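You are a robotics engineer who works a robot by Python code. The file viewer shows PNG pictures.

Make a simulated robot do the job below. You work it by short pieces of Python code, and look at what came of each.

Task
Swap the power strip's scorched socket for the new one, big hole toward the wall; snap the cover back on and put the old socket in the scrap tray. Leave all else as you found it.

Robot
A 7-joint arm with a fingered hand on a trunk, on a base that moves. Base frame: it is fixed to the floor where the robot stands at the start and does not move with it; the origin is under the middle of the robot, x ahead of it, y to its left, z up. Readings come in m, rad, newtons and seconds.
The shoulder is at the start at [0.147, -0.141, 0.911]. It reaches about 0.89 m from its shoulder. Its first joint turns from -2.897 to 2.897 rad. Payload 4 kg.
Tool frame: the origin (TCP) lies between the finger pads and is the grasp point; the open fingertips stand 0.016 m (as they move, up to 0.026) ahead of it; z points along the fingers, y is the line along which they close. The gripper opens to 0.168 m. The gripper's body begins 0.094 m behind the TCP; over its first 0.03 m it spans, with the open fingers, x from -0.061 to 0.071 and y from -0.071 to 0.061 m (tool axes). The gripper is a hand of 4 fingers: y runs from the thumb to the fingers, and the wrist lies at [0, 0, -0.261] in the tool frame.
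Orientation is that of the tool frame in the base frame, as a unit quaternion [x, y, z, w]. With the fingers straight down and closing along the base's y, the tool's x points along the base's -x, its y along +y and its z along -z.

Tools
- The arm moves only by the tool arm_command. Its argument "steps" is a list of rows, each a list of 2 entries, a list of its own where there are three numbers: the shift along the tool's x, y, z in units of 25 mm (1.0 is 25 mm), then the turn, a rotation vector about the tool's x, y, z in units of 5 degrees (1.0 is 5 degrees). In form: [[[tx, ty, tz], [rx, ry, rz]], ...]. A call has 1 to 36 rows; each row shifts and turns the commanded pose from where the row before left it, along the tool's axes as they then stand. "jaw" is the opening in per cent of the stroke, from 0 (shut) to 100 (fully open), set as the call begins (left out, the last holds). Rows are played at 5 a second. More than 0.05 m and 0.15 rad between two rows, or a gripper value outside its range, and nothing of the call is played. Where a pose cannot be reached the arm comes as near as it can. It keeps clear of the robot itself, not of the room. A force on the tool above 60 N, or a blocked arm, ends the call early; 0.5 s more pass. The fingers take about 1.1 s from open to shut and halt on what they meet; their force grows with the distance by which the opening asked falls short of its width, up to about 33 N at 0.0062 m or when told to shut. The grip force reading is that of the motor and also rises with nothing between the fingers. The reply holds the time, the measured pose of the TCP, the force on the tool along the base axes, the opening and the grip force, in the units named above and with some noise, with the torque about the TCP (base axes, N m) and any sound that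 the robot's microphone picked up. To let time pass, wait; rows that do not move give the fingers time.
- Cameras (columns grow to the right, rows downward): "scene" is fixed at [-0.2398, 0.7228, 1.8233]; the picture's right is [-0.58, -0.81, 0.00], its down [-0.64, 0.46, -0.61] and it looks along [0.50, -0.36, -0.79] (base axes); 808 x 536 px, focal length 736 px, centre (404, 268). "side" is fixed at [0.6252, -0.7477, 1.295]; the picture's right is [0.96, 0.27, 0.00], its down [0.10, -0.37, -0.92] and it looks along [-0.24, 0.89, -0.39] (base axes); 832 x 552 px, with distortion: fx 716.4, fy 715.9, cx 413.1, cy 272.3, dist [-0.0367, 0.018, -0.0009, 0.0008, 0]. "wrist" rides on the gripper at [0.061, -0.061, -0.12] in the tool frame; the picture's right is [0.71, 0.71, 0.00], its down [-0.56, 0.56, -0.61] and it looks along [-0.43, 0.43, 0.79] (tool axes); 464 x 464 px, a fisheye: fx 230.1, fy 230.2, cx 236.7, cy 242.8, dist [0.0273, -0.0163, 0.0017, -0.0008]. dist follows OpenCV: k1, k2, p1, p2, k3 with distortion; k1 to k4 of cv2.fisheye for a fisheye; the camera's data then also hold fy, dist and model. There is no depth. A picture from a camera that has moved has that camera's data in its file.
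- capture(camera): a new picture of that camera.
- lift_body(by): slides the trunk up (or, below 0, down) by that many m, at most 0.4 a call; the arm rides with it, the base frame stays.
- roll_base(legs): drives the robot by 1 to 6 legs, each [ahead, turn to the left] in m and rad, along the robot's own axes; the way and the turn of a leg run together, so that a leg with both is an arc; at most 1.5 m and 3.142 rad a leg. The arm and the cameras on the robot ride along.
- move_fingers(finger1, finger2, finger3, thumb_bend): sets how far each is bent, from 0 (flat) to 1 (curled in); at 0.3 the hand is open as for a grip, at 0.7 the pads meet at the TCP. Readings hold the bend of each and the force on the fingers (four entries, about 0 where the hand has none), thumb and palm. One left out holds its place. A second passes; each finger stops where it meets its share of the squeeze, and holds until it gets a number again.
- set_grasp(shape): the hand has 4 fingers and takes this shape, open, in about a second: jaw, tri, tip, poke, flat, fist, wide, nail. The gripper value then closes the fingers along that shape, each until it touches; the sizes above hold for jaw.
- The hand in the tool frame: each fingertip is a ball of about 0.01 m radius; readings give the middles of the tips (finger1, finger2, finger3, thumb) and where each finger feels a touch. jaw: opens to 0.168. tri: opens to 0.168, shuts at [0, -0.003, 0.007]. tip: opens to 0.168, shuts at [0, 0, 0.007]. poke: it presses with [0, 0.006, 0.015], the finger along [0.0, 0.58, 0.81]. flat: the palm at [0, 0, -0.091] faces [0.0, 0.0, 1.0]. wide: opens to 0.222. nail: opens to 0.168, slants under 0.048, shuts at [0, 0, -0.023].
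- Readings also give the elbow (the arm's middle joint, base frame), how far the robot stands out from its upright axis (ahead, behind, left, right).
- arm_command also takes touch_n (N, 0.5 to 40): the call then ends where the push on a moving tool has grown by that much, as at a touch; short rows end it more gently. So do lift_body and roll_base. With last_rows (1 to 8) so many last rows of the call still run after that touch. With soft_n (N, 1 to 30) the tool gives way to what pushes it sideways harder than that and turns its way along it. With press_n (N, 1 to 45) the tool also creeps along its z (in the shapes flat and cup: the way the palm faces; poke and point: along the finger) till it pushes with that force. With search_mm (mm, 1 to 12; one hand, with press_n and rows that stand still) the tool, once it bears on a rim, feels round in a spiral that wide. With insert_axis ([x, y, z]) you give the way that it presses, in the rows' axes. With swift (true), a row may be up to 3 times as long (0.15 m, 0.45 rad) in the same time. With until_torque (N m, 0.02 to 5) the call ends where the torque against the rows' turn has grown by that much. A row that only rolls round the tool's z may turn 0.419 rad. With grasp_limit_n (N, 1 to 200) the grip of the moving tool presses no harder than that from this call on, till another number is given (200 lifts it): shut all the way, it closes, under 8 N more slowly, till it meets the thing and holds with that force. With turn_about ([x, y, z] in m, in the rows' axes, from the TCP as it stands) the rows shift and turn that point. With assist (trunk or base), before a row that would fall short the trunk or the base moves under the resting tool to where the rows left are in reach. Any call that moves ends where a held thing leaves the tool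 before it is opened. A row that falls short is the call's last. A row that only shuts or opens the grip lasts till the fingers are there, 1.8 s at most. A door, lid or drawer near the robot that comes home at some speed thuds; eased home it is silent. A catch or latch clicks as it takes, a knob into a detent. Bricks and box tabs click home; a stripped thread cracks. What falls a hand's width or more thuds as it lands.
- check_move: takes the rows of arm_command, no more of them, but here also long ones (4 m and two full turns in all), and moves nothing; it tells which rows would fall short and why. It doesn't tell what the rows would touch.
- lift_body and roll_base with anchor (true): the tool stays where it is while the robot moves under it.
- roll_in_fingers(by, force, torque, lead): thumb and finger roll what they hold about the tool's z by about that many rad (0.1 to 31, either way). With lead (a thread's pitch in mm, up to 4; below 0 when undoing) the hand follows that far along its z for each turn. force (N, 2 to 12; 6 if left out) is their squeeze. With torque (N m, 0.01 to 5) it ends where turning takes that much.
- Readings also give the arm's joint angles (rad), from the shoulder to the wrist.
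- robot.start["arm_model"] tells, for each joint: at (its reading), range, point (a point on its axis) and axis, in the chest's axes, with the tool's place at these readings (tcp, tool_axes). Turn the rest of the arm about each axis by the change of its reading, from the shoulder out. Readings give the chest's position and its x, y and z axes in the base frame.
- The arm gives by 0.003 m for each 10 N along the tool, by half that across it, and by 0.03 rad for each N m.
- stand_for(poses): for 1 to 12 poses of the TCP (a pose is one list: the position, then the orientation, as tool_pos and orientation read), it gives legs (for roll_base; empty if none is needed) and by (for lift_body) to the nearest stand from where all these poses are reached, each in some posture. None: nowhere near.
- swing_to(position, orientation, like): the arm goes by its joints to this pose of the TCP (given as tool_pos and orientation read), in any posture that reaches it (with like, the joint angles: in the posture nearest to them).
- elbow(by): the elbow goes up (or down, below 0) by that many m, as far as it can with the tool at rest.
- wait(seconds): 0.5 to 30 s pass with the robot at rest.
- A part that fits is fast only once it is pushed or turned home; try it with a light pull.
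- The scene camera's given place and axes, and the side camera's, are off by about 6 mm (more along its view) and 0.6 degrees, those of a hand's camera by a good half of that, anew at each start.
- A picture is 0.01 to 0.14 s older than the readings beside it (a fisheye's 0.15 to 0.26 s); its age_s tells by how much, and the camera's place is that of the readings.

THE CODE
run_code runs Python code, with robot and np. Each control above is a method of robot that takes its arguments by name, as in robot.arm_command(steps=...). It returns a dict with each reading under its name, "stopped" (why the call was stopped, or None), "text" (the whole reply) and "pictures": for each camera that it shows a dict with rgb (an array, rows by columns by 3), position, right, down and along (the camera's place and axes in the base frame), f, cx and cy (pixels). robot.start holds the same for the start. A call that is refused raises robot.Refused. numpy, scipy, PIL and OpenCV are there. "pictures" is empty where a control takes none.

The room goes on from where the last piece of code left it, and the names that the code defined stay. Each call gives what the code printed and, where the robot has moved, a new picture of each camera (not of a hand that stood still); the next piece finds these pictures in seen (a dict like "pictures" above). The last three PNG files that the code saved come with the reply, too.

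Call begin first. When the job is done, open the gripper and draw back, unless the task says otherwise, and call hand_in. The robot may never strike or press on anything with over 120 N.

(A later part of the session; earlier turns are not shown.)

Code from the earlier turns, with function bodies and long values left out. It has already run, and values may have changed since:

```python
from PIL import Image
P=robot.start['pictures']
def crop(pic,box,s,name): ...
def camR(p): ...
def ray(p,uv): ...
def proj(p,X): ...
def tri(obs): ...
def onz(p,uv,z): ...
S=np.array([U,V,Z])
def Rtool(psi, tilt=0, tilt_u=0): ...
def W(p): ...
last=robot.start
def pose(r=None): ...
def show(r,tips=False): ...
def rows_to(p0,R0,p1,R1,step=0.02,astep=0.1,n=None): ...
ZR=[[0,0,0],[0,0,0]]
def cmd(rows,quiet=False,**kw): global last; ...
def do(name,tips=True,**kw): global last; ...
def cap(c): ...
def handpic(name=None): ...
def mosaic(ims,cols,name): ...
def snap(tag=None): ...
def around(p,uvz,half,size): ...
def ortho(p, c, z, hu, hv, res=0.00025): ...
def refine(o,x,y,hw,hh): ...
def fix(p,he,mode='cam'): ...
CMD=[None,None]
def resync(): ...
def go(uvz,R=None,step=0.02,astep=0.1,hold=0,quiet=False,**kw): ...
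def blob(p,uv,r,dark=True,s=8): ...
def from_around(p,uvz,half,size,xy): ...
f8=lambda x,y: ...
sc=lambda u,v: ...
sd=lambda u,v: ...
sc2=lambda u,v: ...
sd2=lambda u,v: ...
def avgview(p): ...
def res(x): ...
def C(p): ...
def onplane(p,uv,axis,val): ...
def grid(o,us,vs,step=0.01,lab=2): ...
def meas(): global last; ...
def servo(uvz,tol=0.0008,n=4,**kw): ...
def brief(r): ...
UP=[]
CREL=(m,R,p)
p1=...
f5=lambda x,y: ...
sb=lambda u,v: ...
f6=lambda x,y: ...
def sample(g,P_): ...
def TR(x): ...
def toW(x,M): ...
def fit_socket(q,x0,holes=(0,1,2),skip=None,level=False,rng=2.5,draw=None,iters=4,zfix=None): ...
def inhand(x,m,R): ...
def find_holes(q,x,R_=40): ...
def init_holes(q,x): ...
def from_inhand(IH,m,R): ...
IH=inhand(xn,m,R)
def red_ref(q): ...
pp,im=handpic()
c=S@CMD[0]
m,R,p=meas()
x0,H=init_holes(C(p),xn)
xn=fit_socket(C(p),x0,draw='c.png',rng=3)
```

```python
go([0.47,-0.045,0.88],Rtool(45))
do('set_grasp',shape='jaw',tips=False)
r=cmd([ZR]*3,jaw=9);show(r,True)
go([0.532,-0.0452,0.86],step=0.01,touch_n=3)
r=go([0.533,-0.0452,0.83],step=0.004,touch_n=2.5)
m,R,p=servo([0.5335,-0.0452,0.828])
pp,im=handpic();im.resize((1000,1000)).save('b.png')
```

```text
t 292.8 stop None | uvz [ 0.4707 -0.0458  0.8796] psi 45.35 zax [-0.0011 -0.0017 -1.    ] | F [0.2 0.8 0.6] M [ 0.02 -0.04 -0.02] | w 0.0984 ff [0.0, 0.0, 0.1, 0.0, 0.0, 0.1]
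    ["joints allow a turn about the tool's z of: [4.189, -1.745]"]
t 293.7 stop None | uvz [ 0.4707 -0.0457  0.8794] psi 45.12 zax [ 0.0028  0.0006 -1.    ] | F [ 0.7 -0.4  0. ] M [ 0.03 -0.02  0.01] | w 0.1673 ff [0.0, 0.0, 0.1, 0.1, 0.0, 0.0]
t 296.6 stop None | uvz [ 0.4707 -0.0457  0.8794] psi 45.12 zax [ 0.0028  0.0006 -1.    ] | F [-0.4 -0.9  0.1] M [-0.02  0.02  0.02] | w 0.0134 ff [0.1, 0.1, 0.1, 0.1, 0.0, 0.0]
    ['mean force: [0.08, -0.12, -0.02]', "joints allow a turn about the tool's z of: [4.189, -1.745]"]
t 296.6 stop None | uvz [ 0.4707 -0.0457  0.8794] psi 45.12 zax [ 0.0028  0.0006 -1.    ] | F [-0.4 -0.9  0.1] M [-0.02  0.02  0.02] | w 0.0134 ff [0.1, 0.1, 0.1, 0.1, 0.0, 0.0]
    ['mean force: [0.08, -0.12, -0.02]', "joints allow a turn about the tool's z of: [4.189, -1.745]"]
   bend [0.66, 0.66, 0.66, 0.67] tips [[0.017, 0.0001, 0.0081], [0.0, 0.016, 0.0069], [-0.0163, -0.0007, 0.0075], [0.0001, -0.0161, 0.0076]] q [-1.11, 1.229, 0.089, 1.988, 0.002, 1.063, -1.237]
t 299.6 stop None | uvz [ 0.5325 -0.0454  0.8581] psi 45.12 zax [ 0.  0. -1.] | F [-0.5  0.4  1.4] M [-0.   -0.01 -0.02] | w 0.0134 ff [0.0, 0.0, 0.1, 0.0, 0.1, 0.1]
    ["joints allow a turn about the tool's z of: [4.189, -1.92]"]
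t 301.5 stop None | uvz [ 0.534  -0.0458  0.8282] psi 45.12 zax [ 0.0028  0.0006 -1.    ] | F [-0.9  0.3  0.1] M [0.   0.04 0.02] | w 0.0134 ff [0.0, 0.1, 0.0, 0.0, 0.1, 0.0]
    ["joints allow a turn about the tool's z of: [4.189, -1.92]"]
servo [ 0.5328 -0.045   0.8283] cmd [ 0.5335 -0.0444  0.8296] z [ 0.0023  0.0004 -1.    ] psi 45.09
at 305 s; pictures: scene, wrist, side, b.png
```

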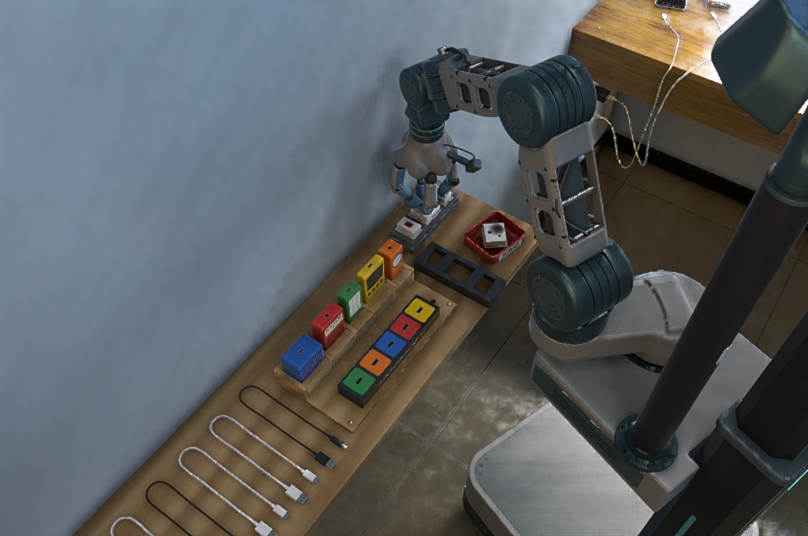

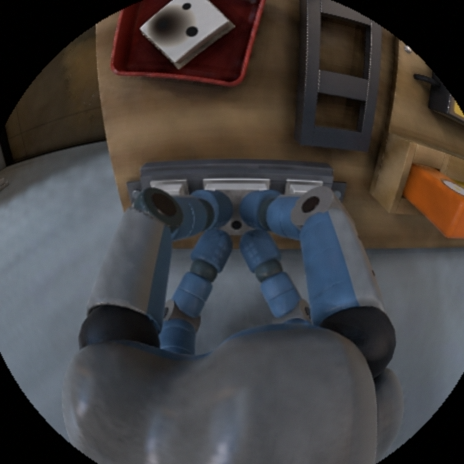

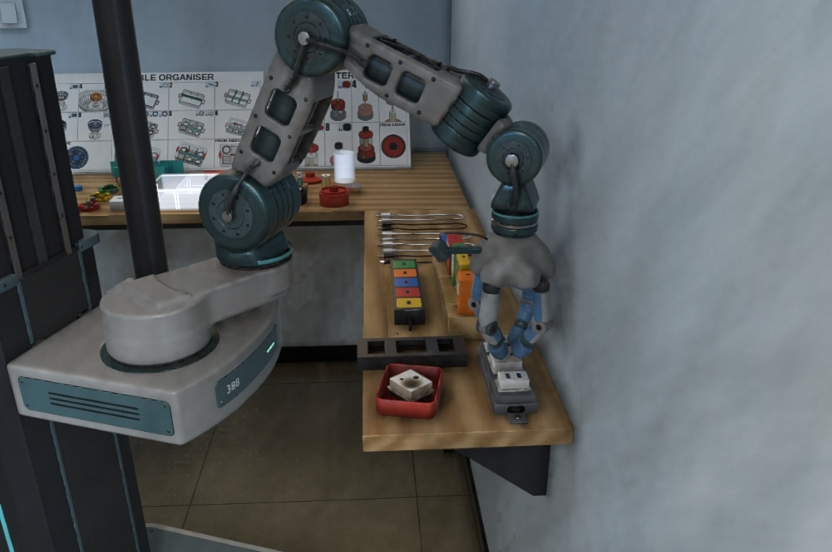

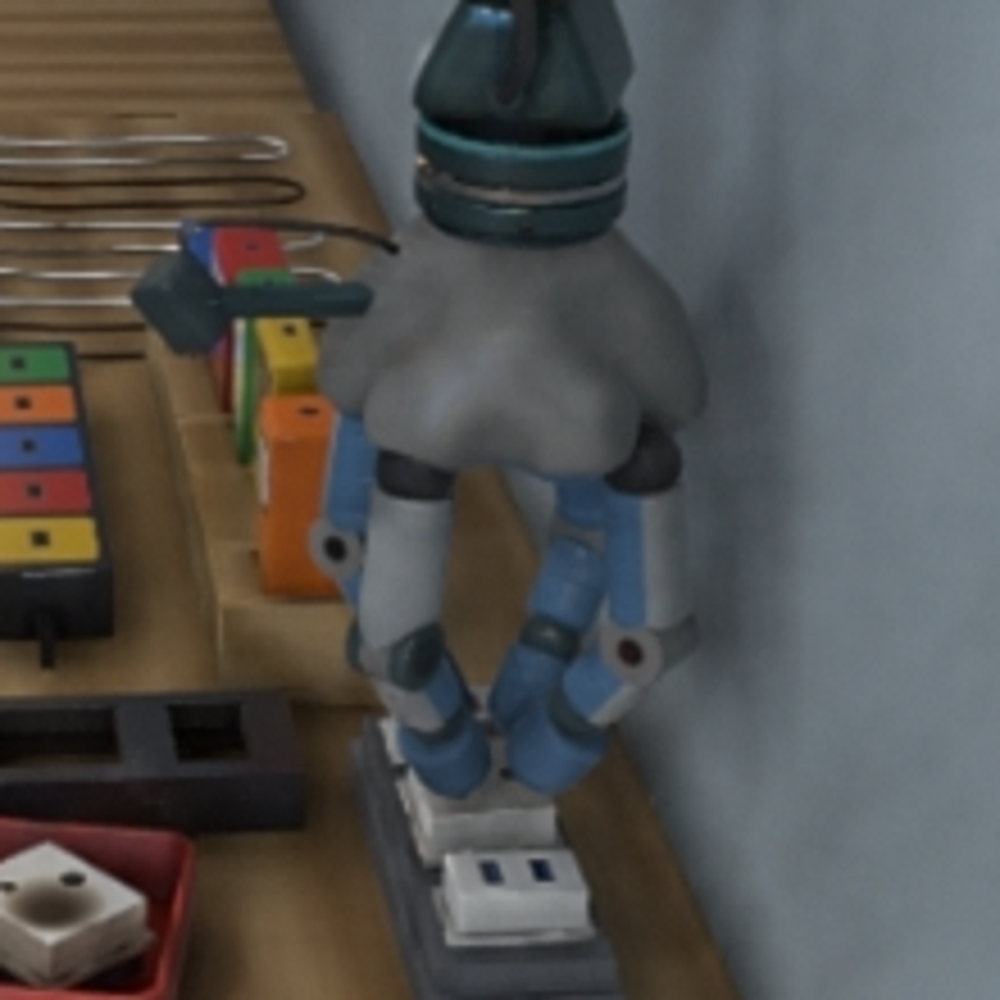

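```python
c=S@CMD[0];heard=None
for i in range(5,26):
    r=go([c[0],c[1],c[2]-0.001*i],hold=2,quiet=True,step=0.002);f=brief(r)
    if 'heard' in r['text'] and heard is None:heard=i
    if r['stopped'] or f[2]>22 or (heard and i>=heard+1):break
show(r,True)
pp,im=handpic();im.resize((1000,1000)).save('b.png')
```

```text
[ 0.5336 -0.0432  0.824 ] F [ 0.3 -0.5  1.2] M [ 0.01 -0.03 -0.01] w 0.0158 [0.0, 1.3, 0.1, 0.0, 0.1, 0.0]  
[ 0.5337 -0.0432  0.824 ] F [ 0.3 -0.5  2.9] M [-0.01 -0.09  0.  ] w 0.0155 [0.0, 2.8, 0.5, 0.1, 0.0, 0.0]  
[ 0.5335 -0.0437  0.8221] F [ 1.3 -0.2  4.1] M [ 0.   -0.05 -0.01] w 0.0158 [0.4, 1.6, 1.8, 0.0, 0.0, 0.1]  
[ 0.5334 -0.0437  0.8219] F [0.8 1.3 5.1] M [ 0.04 -0.11  0.01] w 0.0156 [0.2, 3.9, 0.5, 0.1, 0.0, 0.0]  
[ 0.5335 -0.0438  0.8216] F [1.3 1.4 7.5] M [ 0.01 -0.06 -0.03] w 0.0156 [1.1, 3.5, 1.8, 0.1, 0.3, 0.0]  
[ 0.5341 -0.0451  0.8209] F [-0.2 -0.1  7.4] M [-0.03  0.01  0.01] w 0.0155 [1.7, 0.1, 2.6, 0.0, 2.3, 0.1]  ['heard: snap']
[ 0.5342 -0.0451  0.8209] F [1.  0.8 7.6] M [ 0.03 -0.06  0.03] w 0.015 [0.1, 2.2, 3.7, 0.1, 1.6, 0.1]  
t 311.0 stop None | uvz [ 0.5342 -0.0451  0.8209] psi 45.12 zax [ 0.0078 -0.0025 -1.    ] | F [1.  0.8 7. ] M [ 0.03 -0.06  0.03] | w 0.015 ff [0.1, 2.2, 3.7, 0.1, 1.6, 0.1]
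    ['mean force: [0.69, 1.11, 7.63]', 'touch: [-, [0.0039, 0.0176, 0.0174], [-0.018, 0.0, 0.0177], [0.0043, -0.0168, 0.0183]]', "joints allow a turn about the tool's z of: [4.189, -1.92]"]
   bend [0.66, 0.66, 0.66, 0.66] tips [[0.018, -0.0008, 0.0055], [-0.0005, 0.0161, 0.0073], [-0.0172, -0.0001, 0.0072], [0.0007, -0.0174, 0.0075]] q [-1.086, 1.124, 0.37, 1.831, 0.0, 0.937, -1.159]
at 311 s; pictures: scene, wrist, side, b.png
```

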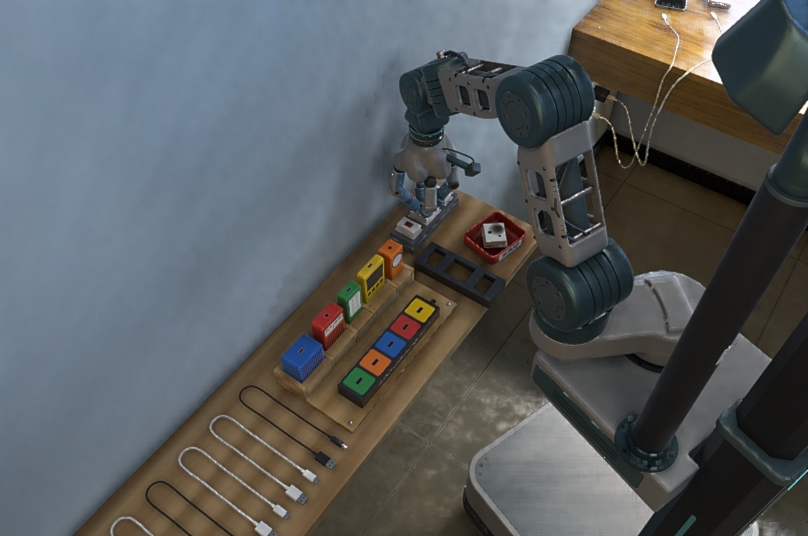

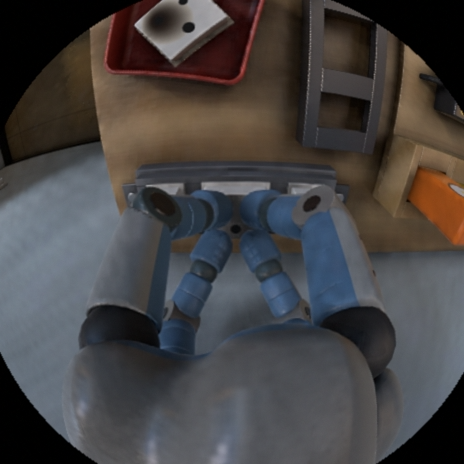

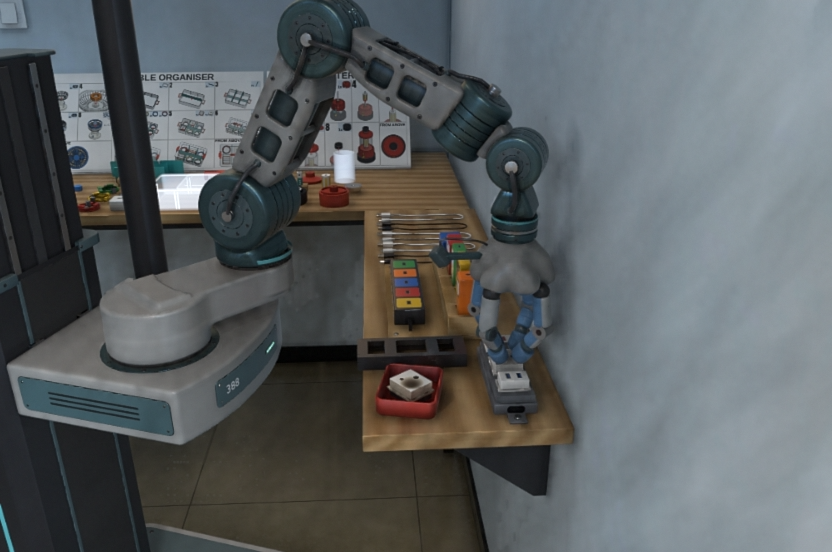

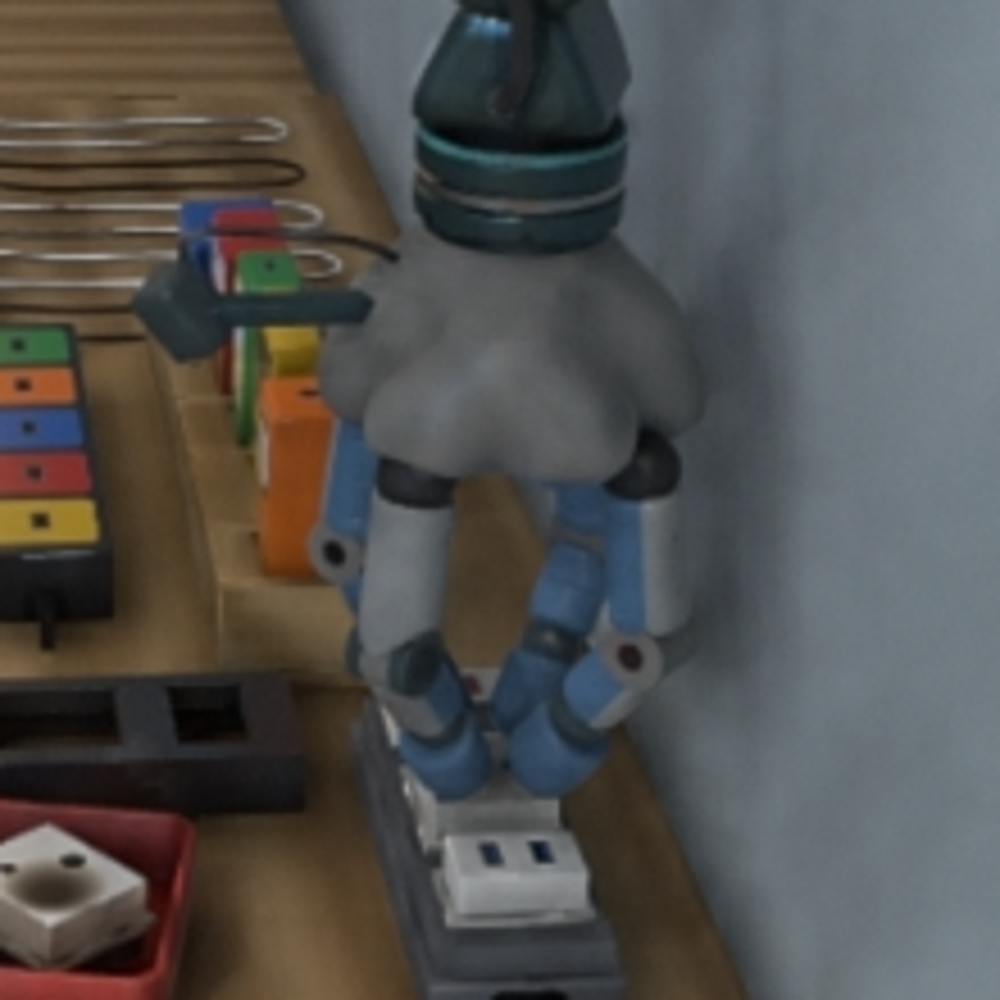

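```python
c=S@CMD[0]
for i in range(1,6):
    r=go([c[0],c[1],c[2]-0.001*i],hold=2,quiet=True);f=brief(r)
    if r['stopped'] or f[2]>13:break
r=go([c[0],c[1],0.835],step=0.003)
r=go([0.48,-0.045,0.87],step=0.01)
r=go([0.48,-0.045,0.84],jaw=100,step=0.01,hold=3)
m,R,p=meas();p2=p
xn=fit_socket(C(p),[0.532,-0.0452,0.802,0,0,0]);print('red',red_ref(C(p)))
xo=fit_socket(C(p1),[0.532,-0.0452,0.802,0,0,0],holes=(0,1));print('red',red_ref(C(p1)))
crop(p,(110,130,370,320),5,'a.png')
ps_=cap('side');crop(ps_,(460,310,580,440),8,'b.png')
for nm,pic in [('old',P['side']),('new',ps_)]:
    print(nm,blob(pic,sd(766,231),3),blob(pic,sd(698,215),3))
```

```text
[ 0.534  -0.0448  0.8208] F [ 0.6  1.7 10.3] M [ 0.11  0.04 -0.02] w 0.015 [6.5, 1.8, 0.9, 0.1, 1.0, 0.0]  
[ 0.5338 -0.0449  0.8207] F [ 0.9  1.5 12.3] M [-0.01 -0.05  0.02] w 0.0155 [0.2, 3.5, 2.7, 0.0, 6.3, 0.1]  
[ 0.5338 -0.045   0.8208] F [ 0.5  1.4 15.1] M [-0.11  0.04  0.01] w 0.0152 [1.3, 0.3, 6.9, 0.1, 6.4, 0.0]  
t 315.1 stop None | uvz [ 0.5333 -0.0446  0.834 ] psi 45.12 zax [ 0.0023 -0.0038 -1.    ] | F [-0.4  0.9  0.3] M [-0.02 -0.02  0.  ] | w 0.0146 ff [0.1, 0.0, 0.0, 0.1, 0.0, 0.0]
    ["joints allow a turn about the tool's z of: [4.189, -1.92]"]
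t 317.0 stop None | uvz [ 0.4798 -0.0453  0.8675] psi 45.12 zax [ 0.0023 -0.0038 -1.    ] | F [-0.2  0.4  0. ] M [ 0.01 -0.    0.01] | w 0.0146 ff [0.0, 0.0, 0.0, 0.0, 0.0, 0.0]
    ["joints allow a turn about the tool's z of: [4.189, -1.745]"]
t 318.5 stop None | uvz [ 0.4798 -0.0467  0.8377] psi 45.12 zax [ 0.0023 -0.0038 -1.    ] | F [ 0.1  0.2 -0.5] M [-0.01 -0.03 -0.04] | w 0.1677 ff [0.1, 0.0, 0.1, 0.0, 0.1, 0.1]
    ['mean force: [0.06, -0.27, -0.04]', "joints allow a turn about the tool's z of: [4.189, -1.745]"]
sock [ 0.5298 -0.0455  0.8038] yaw 0.33 normal lean (u,v) deg [ 0.77 -0.07] rms 0.29 n 72
red [0.5319 0.0064 0.802 ]
sock [ 0.5311 -0.0451  0.8039] yaw -0.12 normal lean (u,v) deg [-0.7  -0.17] rms 0.22 n 72
red [0.5332 0.0072 0.802 ]
old [512.4899 355.7533] [499.2328 352.7524]
new [512.7599 355.7366] [499.0115 352.7586]
at 319 s; pictures: scene, wrist, side, a.png, b.png
```

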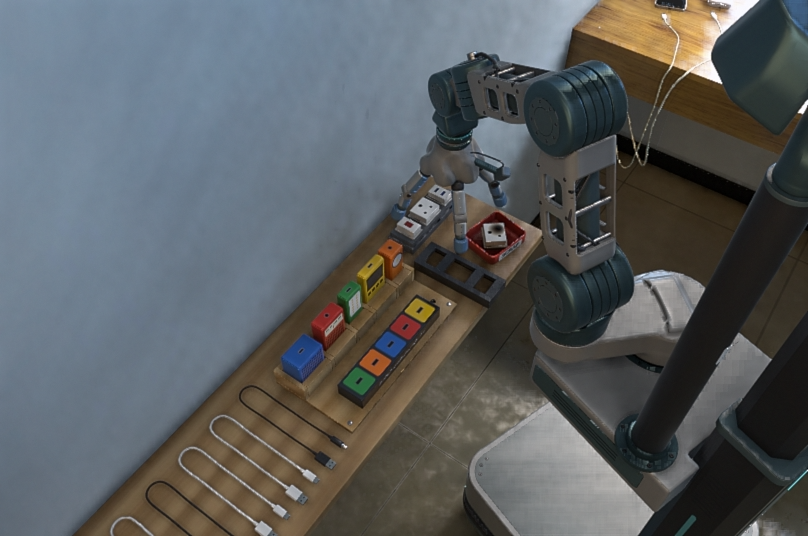

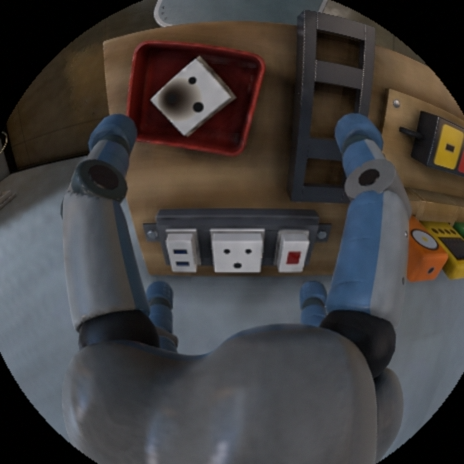

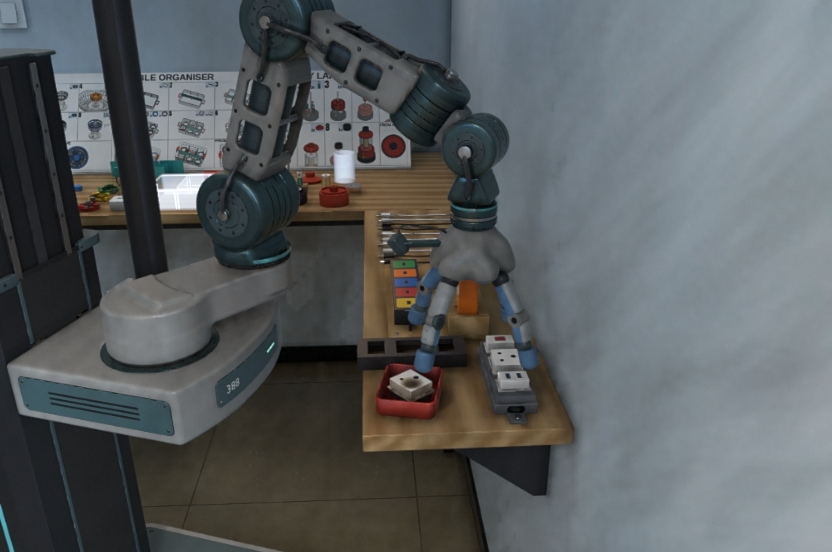

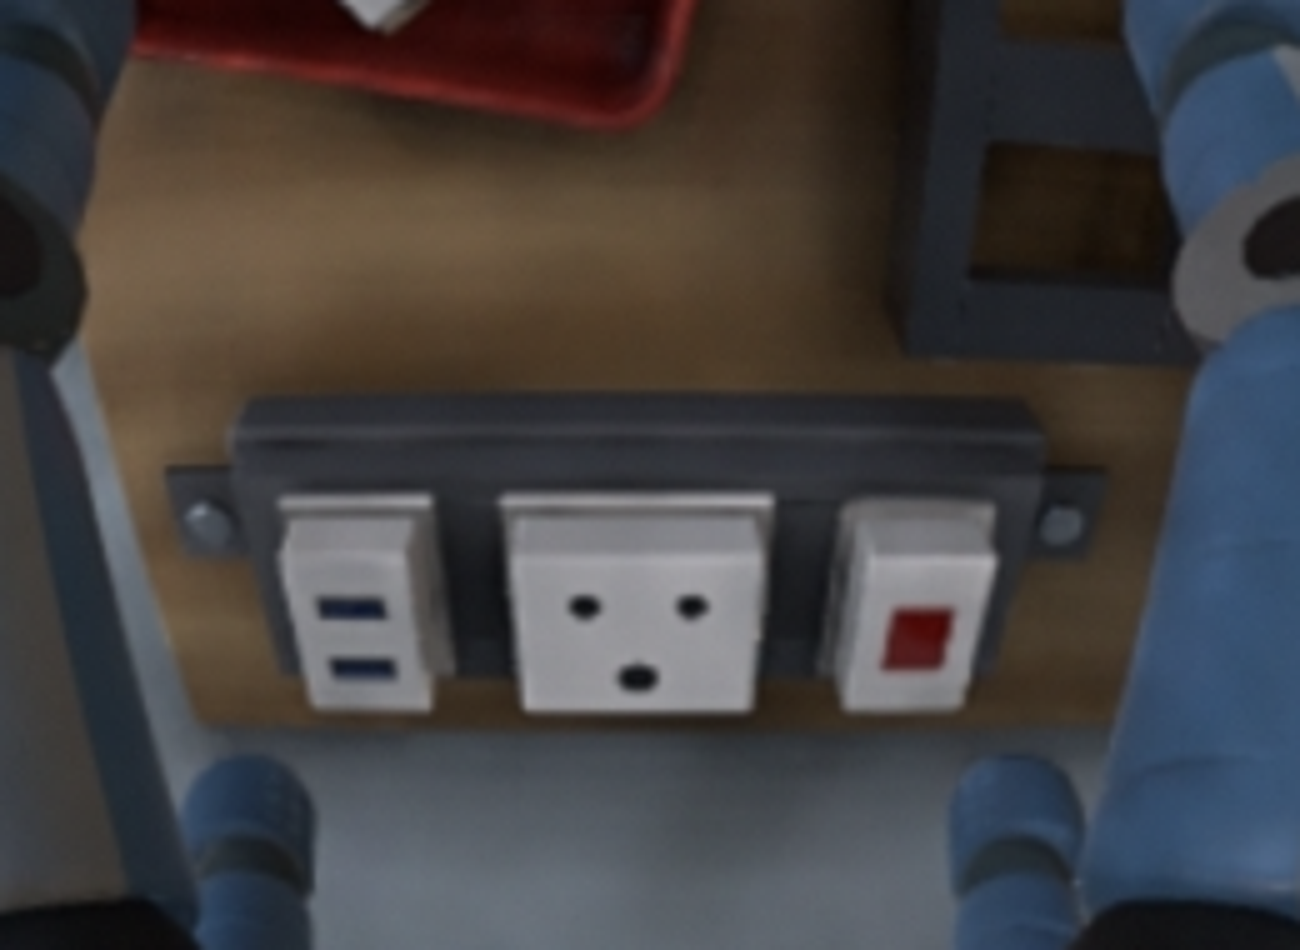

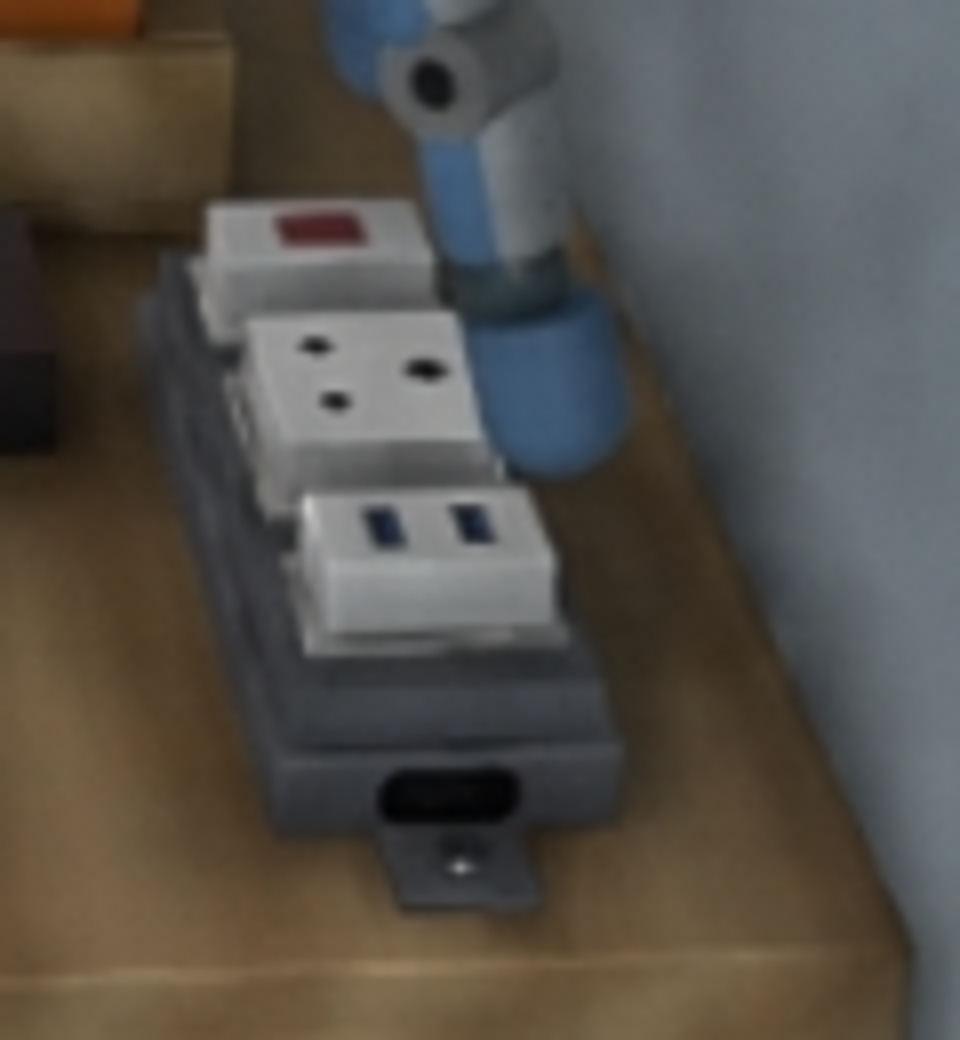

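```python
r=go([0.46,-0.03,0.89],jaw=59,step=0.012)
r=go([0.42,0.0,0.89],Rtool(-45),astep=0.09)
r=go([0.4055,0.031,0.86],step=0.01)
r=go([0.4055,0.031,0.81],step=0.006,touch_n=3)
m,R,p=servo([0.4055,0.0308,0.808])
c=S@CMD[0]
r=go([c[0],c[1],c[2]-0.0285],step=0.002,touch_n=2.5)
m,R,p=meas();print(m,CREL[0]);show(last,True)
a=Image.fromarray(p['rgb']).crop((110,130,370,310)).resize((1170,810),Image.BICUBIC);b=Image.fromarray(CREL[2]['rgb']).crop((110,130,370,310)).resize((1170,810),Image.BICUBIC)
mosaic([a,b],1,'a.png')
```

```text
t 320.5 stop None | uvz [ 0.4594 -0.0315  0.8878] psi 45.12 zax [ 0.004  -0.0049 -1.    ] | F [-0.3  0.2  0.2] M [ 0.02 -0.02  0.02] | w 0.0989 ff [0.1, 0.1, 0.0, 0.1, 0.1, 0.0]
    ["joints allow a turn about the tool's z of: [4.189, -1.745]"]
t 324.5 stop None | uvz [ 0.4208 -0.0022  0.8876] psi -44.83 zax [ 0.0005 -0.0019 -1.    ] | F [ 0.1 -0.1  0.3] M [0.03 0.01 0.01] | w 0.0986 ff [0.0, 0.0, 0.0, 0.0, 0.0, 0.1]
    ["joints allow a turn about the tool's z of: [2.618, -3.316]"]
t 325.8 stop None | uvz [0.4045 0.0306 0.8599] psi -44.83 zax [-0.001  -0.0044 -1.    ] | F [-0.1 -0.4  0.2] M [-0.03  0.01 -0.02] | w 0.0986 ff [0.1, 0.1, 0.0, 0.0, 0.0, 0.0]
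    ["joints allow a turn about the tool's z of: [2.443, -3.491]"]
t 328.2 stop None | uvz [0.4047 0.0287 0.8089] psi -44.83 zax [ 0.0005 -0.0019 -1.    ] | F [ 0.2 -0.4  0.2] M [-0.03  0.   -0.02] | w 0.0986 ff [0.0, 0.1, 0.0, 0.0, 0.0, 0.1]
    ["joints allow a turn about the tool's z of: [2.443, -3.491]"]
servo [0.4048 0.0315 0.8073] cmd [0.4059 0.0327 0.8093] z [-0.0005 -0.0021 -1.    ] psi -44.82
t 333.5 stop None | uvz [0.4042 0.0317 0.7795] psi -44.83 zax [-0.0015 -0.0024 -1.    ] | F [ 0.7 -1.2 -0.4] M [ 0.01 -0.03  0.  ] | w 0.0986 ff [0.1, 0.0, 0.0, 0.1, 0.0, 0.1]
    ["joints allow a turn about the tool's z of: [2.443, -3.491]"]
[0.4043 0.0323 0.7803] [0.4058 0.0309 0.7787]
t 334.0 stop None | uvz [0.4042 0.0317 0.7797] psi -44.83 zax [ 0.0005 -0.0019 -1.    ] | F [-0.3 -0.5  0.1] M [ 0.01 -0.01 -0.01] | w 0.0986 ff [0.0, 0.0, 0.1, 0.0, 0.1, 0.1]
    ['mean force: [-0.15, 0.24, -0.4]']
   bend [0.47, 0.46, 0.46, 0.46] tips [[0.059, 0.0012, 0.0071], [0.0007, 0.059, 0.0074], [-0.0588, -0.0001, 0.007], [0.0004, -0.0592, 0.0054]] q [-1.384, 1.386, 0.152, 2.316, 0.002, 0.675, 0.447]
at 334 s; pictures: scene, wrist, side, a.png
```

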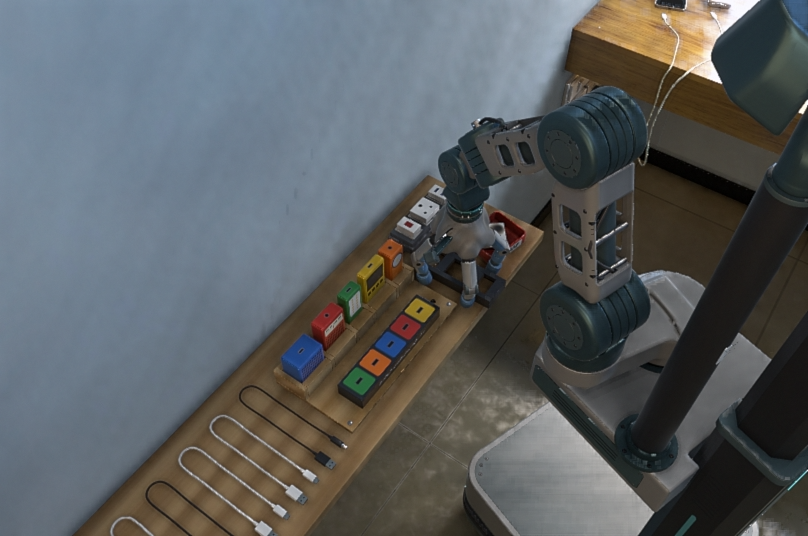

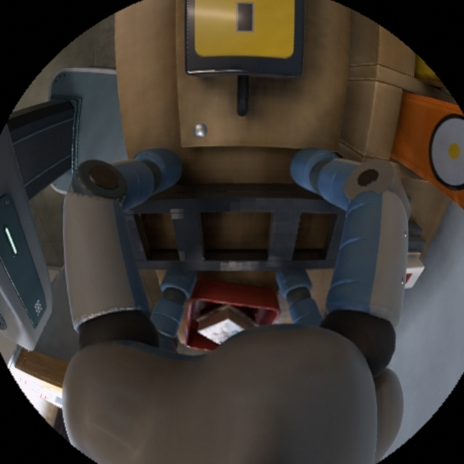

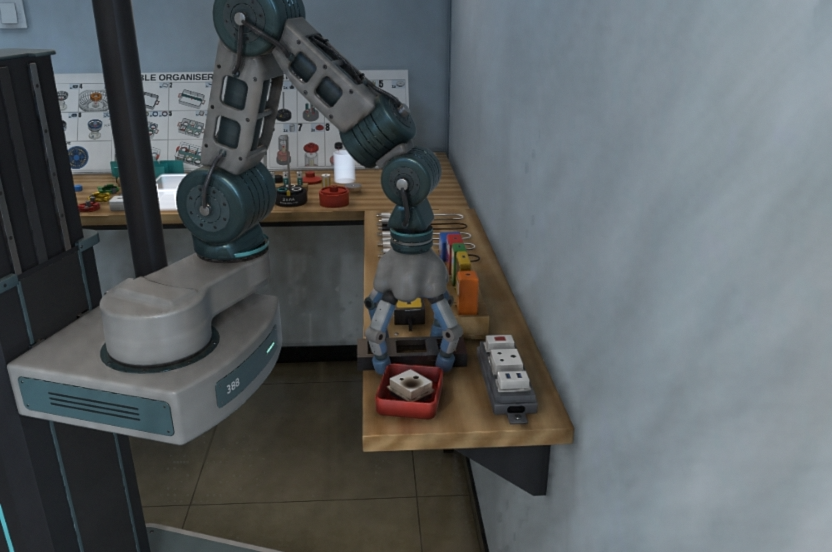

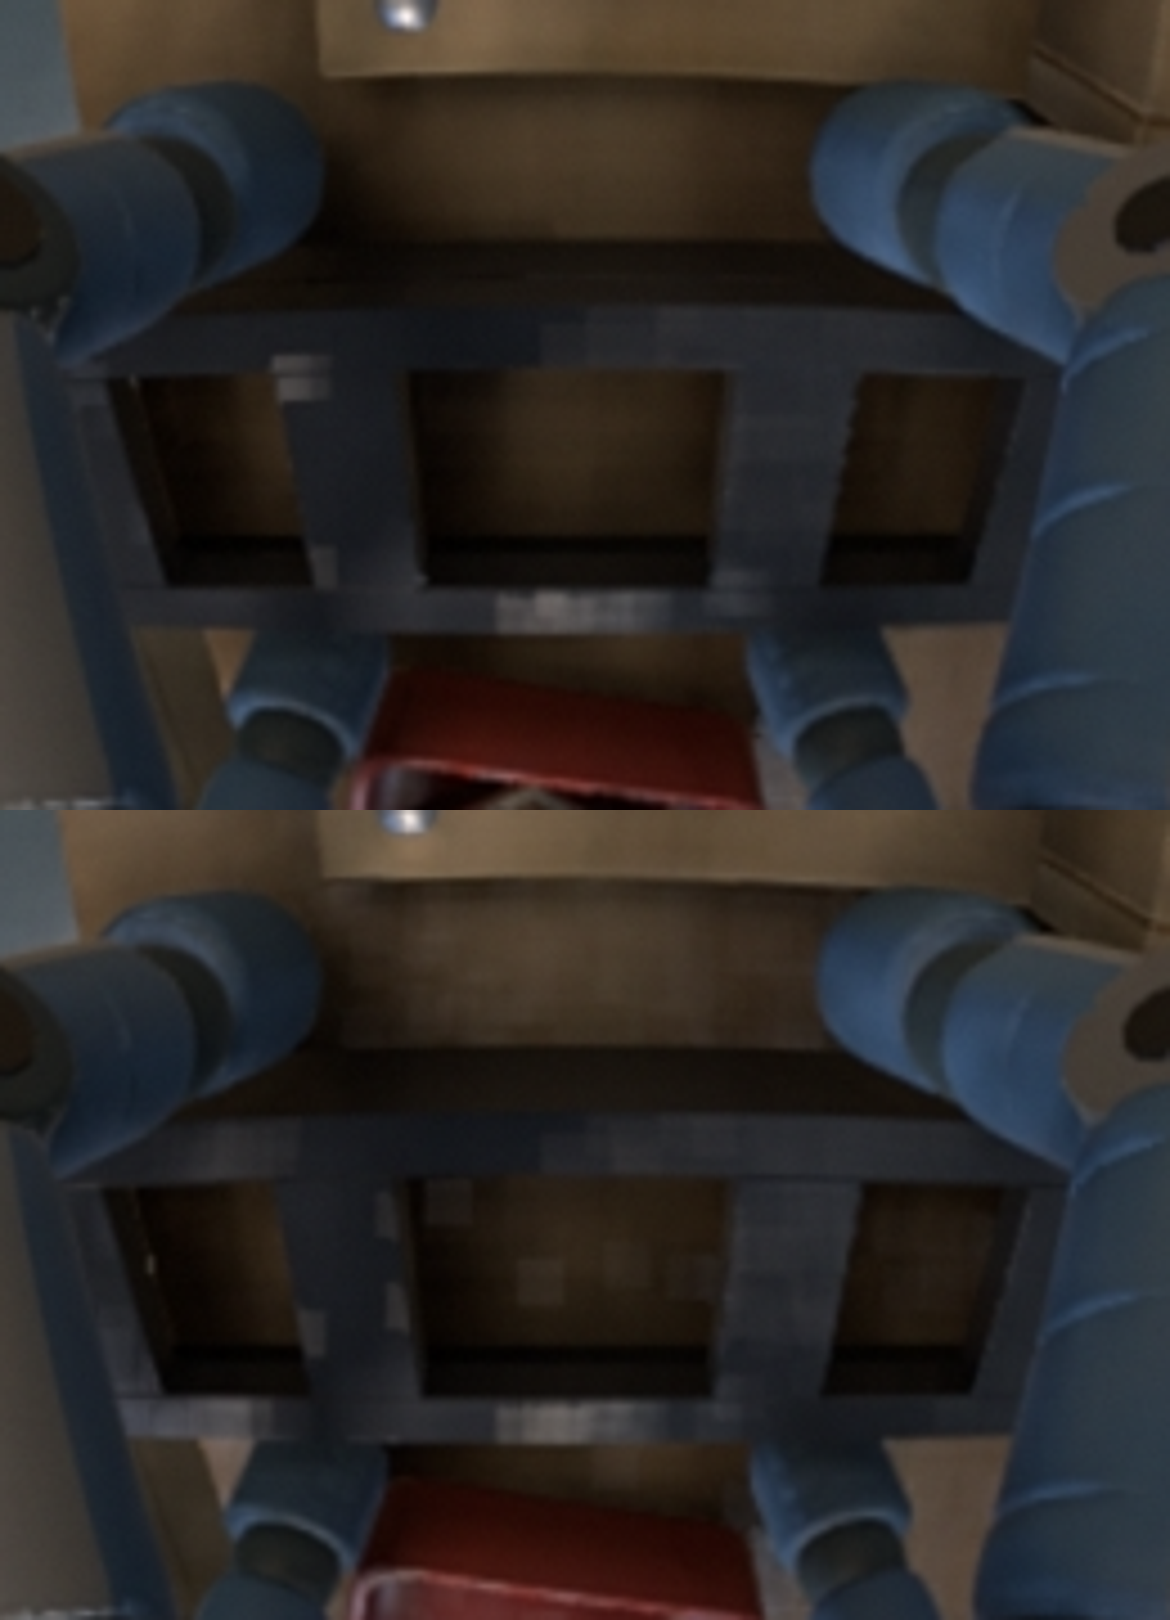

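```python
c=S@CMD[0]
r=go([c[0]+0.0003,c[1]-0.001,c[2]-0.0013],hold=2)
r=cmd([ZR]*6,jaw=0,grasp_limit_n=15);show(r,True)
c=S@CMD[0]
r=go([c[0],c[1],c[2]+0.01],step=0.002,hold=2);show(r,True)
r=go([c[0],c[1],0.87],step=0.008)
r=go([0.43,-0.02,0.89],step=0.01)
r=go([0.45,-0.03,0.88],Rtool(45),astep=0.07)
m,R,p=meas();print(m);show(last,True)
a=Image.fromarray(p['rgb']).crop((110,140,370,300)).resize((1300,800),Image.BICUBIC);b=Image.fromarray(UP[2][2]['rgb']).crop((110,140,370,300)).resize((1300,800),Image.BICUBIC)
mosaic([a,b],1,'a.png')
```

```text
t 334.7 stop None | uvz [0.4057 0.0311 0.7782] psi -44.83 zax [ 0.0005 -0.0019 -1.    ] | F [-0.6 -0.1  0.2] M [0.01 0.02 0.01] | w 0.0986 ff [0.0, 0.0, 0.0, 0.1, 0.0, 0.1]
    ['mean force: [-0.46, 0.05, 0.01]', "joints allow a turn about the tool's z of: [2.443, -3.491]"]
t 336.8 stop None | uvz [0.4056 0.0311 0.778 ] psi -44.83 zax [ 0.0005 -0.0019 -1.    ] | F [ 0.3 -0.2  0.7] M [-0.    0.02  0.03] | w 0.0769 ff [14.0, 13.2, 11.1, 0.0, 10.3, 0.0]
    ['mean force: [0.16, -0.15, 0.58]', 'touch: [[0.0448, 0.0053, 0.0061], [0.0033, 0.0439, 0.0065], [-0.0442, -0.0025, 0.006], [-0.0023, -0.0433, 0.0053]]', "joints allow a turn about the tool's z of: [2.443, -3.491]"]
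t 336.8 stop None | uvz [0.4056 0.0311 0.778 ] psi -44.83 zax [ 0.0005 -0.0019 -1.    ] | F [ 0.3 -0.2  0.7] M [-0.    0.02  0.03] | w 0.0769 ff [14.0, 13.2, 11.1, 0.0, 10.3, 0.0]
    ['mean force: [0.16, -0.15, 0.58]', 'touch: [[0.0448, 0.0053, 0.0061], [0.0033, 0.0439, 0.0065], [-0.0442, -0.0025, 0.006], [-0.0023, -0.0433, 0.0053]]', "joints allow a turn about the tool's z of: [2.443, -3.491]"]
   bend [0.51, 0.52, 0.53, 0.52] tips [[0.0497, -0.0001, 0.0061], [-0.0005, 0.0472, 0.0065], [-0.0457, 0.0, 0.0059], [-0.0002, -0.0455, 0.0061]] q [-1.381, 1.386, 0.159, 2.314, 0.002, 0.668, 0.443]
t 338.9 stop None | uvz [0.4053 0.0305 0.7884] psi -44.83 zax [ 0.0005 -0.0019 -1.    ] | F [ 0.1 -0.3 -0.6] M [-0.02  0.01 -0.03] | w 0.0769 ff [14.3, 13.5, 10.4, 0.1, 9.8, 0.0]
    ['mean force: [0.03, 0.22, -0.52]', 'touch: [[0.0444, 0.0054, 0.0069], [0.0029, 0.0436, 0.0062], [-0.0435, -0.0011, 0.0058], [-0.0025, -0.043, 0.006]]', "joints allow a turn about the tool's z of: [2.443, -3.491]"]
t 338.9 stop None | uvz [0.4053 0.0305 0.7884] psi -44.83 zax [ 0.0005 -0.0019 -1.    ] | F [ 0.1 -0.3 -0.6] M [-0.02  0.01 -0.03] | w 0.0769 ff [14.3, 13.5, 10.4, 0.1, 9.8, 0.0]
    ['mean force: [0.03, 0.22, -0.52]', 'touch: [[0.0444, 0.0054, 0.0069], [0.0029, 0.0436, 0.0062], [-0.0435, -0.0011, 0.0058], [-0.0025, -0.043, 0.006]]', "joints allow a turn about the tool's z of: [2.443, -3.491]"]
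   bend [0.51, 0.52, 0.53, 0.52] tips [[0.0497, -0.0001, 0.0061], [-0.0005, 0.0472, 0.0065], [-0.0457, 0.0, 0.0059], [-0.0002, -0.0455, 0.0061]] q [-1.381, 1.386, 0.127, 2.311, 0.002, 0.705, 0.443]
t 341.6 stop None | uvz [0.4046 0.0298 0.8691] psi -44.83 zax [ 0.0005 -0.0019 -1.    ] | F [ 0.1 -0.9 -0.5] M [-0.05  0.02 -0.01] | w 0.0769 ff [14.7, 14.8, 8.9, 0.0, 9.2, 0.0]
    ['touch: [[0.0455, 0.0047, 0.0062], [0.0028, 0.0434, 0.0055], [-0.0436, -0.0021, 0.0065], [-0.0024, -0.0432, 0.0054]]', "joints allow a turn about the tool's z of: [2.443, -3.491]"]
t 343.5 stop None | uvz [ 0.4281 -0.0204  0.888 ] psi -44.83 zax [ 0.0005 -0.0019 -1.    ] | F [ 0.5 -0.6 -0.2] M [-0.01 -0.01 -0.03] | w 0.0771 ff [15.7, 15.7, 8.6, 0.1, 8.5, 0.0]
    ['touch: [[0.0457, 0.0043, 0.0059], [0.0031, 0.0433, 0.0056], [-0.044, -0.0021, 0.0063], [-0.0036, -0.0421, 0.0064]]', "joints allow a turn about the tool's z of: [2.618, -3.316]"]
t 348.6 stop None | uvz [ 0.4499 -0.0319  0.8796] psi 44.87 zax [-0.0028 -0.0006 -1.    ] | F [-0.3 -0.5 -0.1] M [-0.02 -0.03  0.01] | w 0.0773 ff [16.3, 16.3, 9.0, 0.1, 9.0, 0.0]
    ['touch: [[0.0452, 0.0052, 0.0065], [0.0027, 0.0441, 0.0065], [-0.0441, -0.0019, 0.0058], [-0.0014, -0.0437, 0.0051]]', "joints allow a turn about the tool's z of: [4.189, -1.745]"]
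[ 0.4495 -0.0309  0.8795]
t 349.1 stop None | uvz [ 0.4499 -0.0319  0.8793] psi 44.87 zax [-0.0028 -0.0006 -1.    ] | F [-0.7  0.  -0.8] M [ 0.02 -0.03 -0.01] | w 0.0772 ff [16.3, 16.5, 8.9, 0.0, 9.1, 0.0]
    ['mean force: [0.1, 0.2, -0.8]', 'touch: [[0.0447, 0.0048, 0.0058], [0.0034, 0.0439, 0.0051], [-0.0438, -0.0013, 0.0059], [-0.002, -0.043, 0.0059]]']
   bend [0.51, 0.52, 0.52, 0.52] tips [[0.049, -0.0002, 0.0059], [-0.0005, 0.0472, 0.0065], [-0.0457, 0.0, 0.0059], [0.0005, -0.044, 0.0064]] q [-1.18, 1.293, 0.045, 2.042, 0.005, 1.058, -1.232]
at 349 s; pictures: scene, wrist, side, a.png
```

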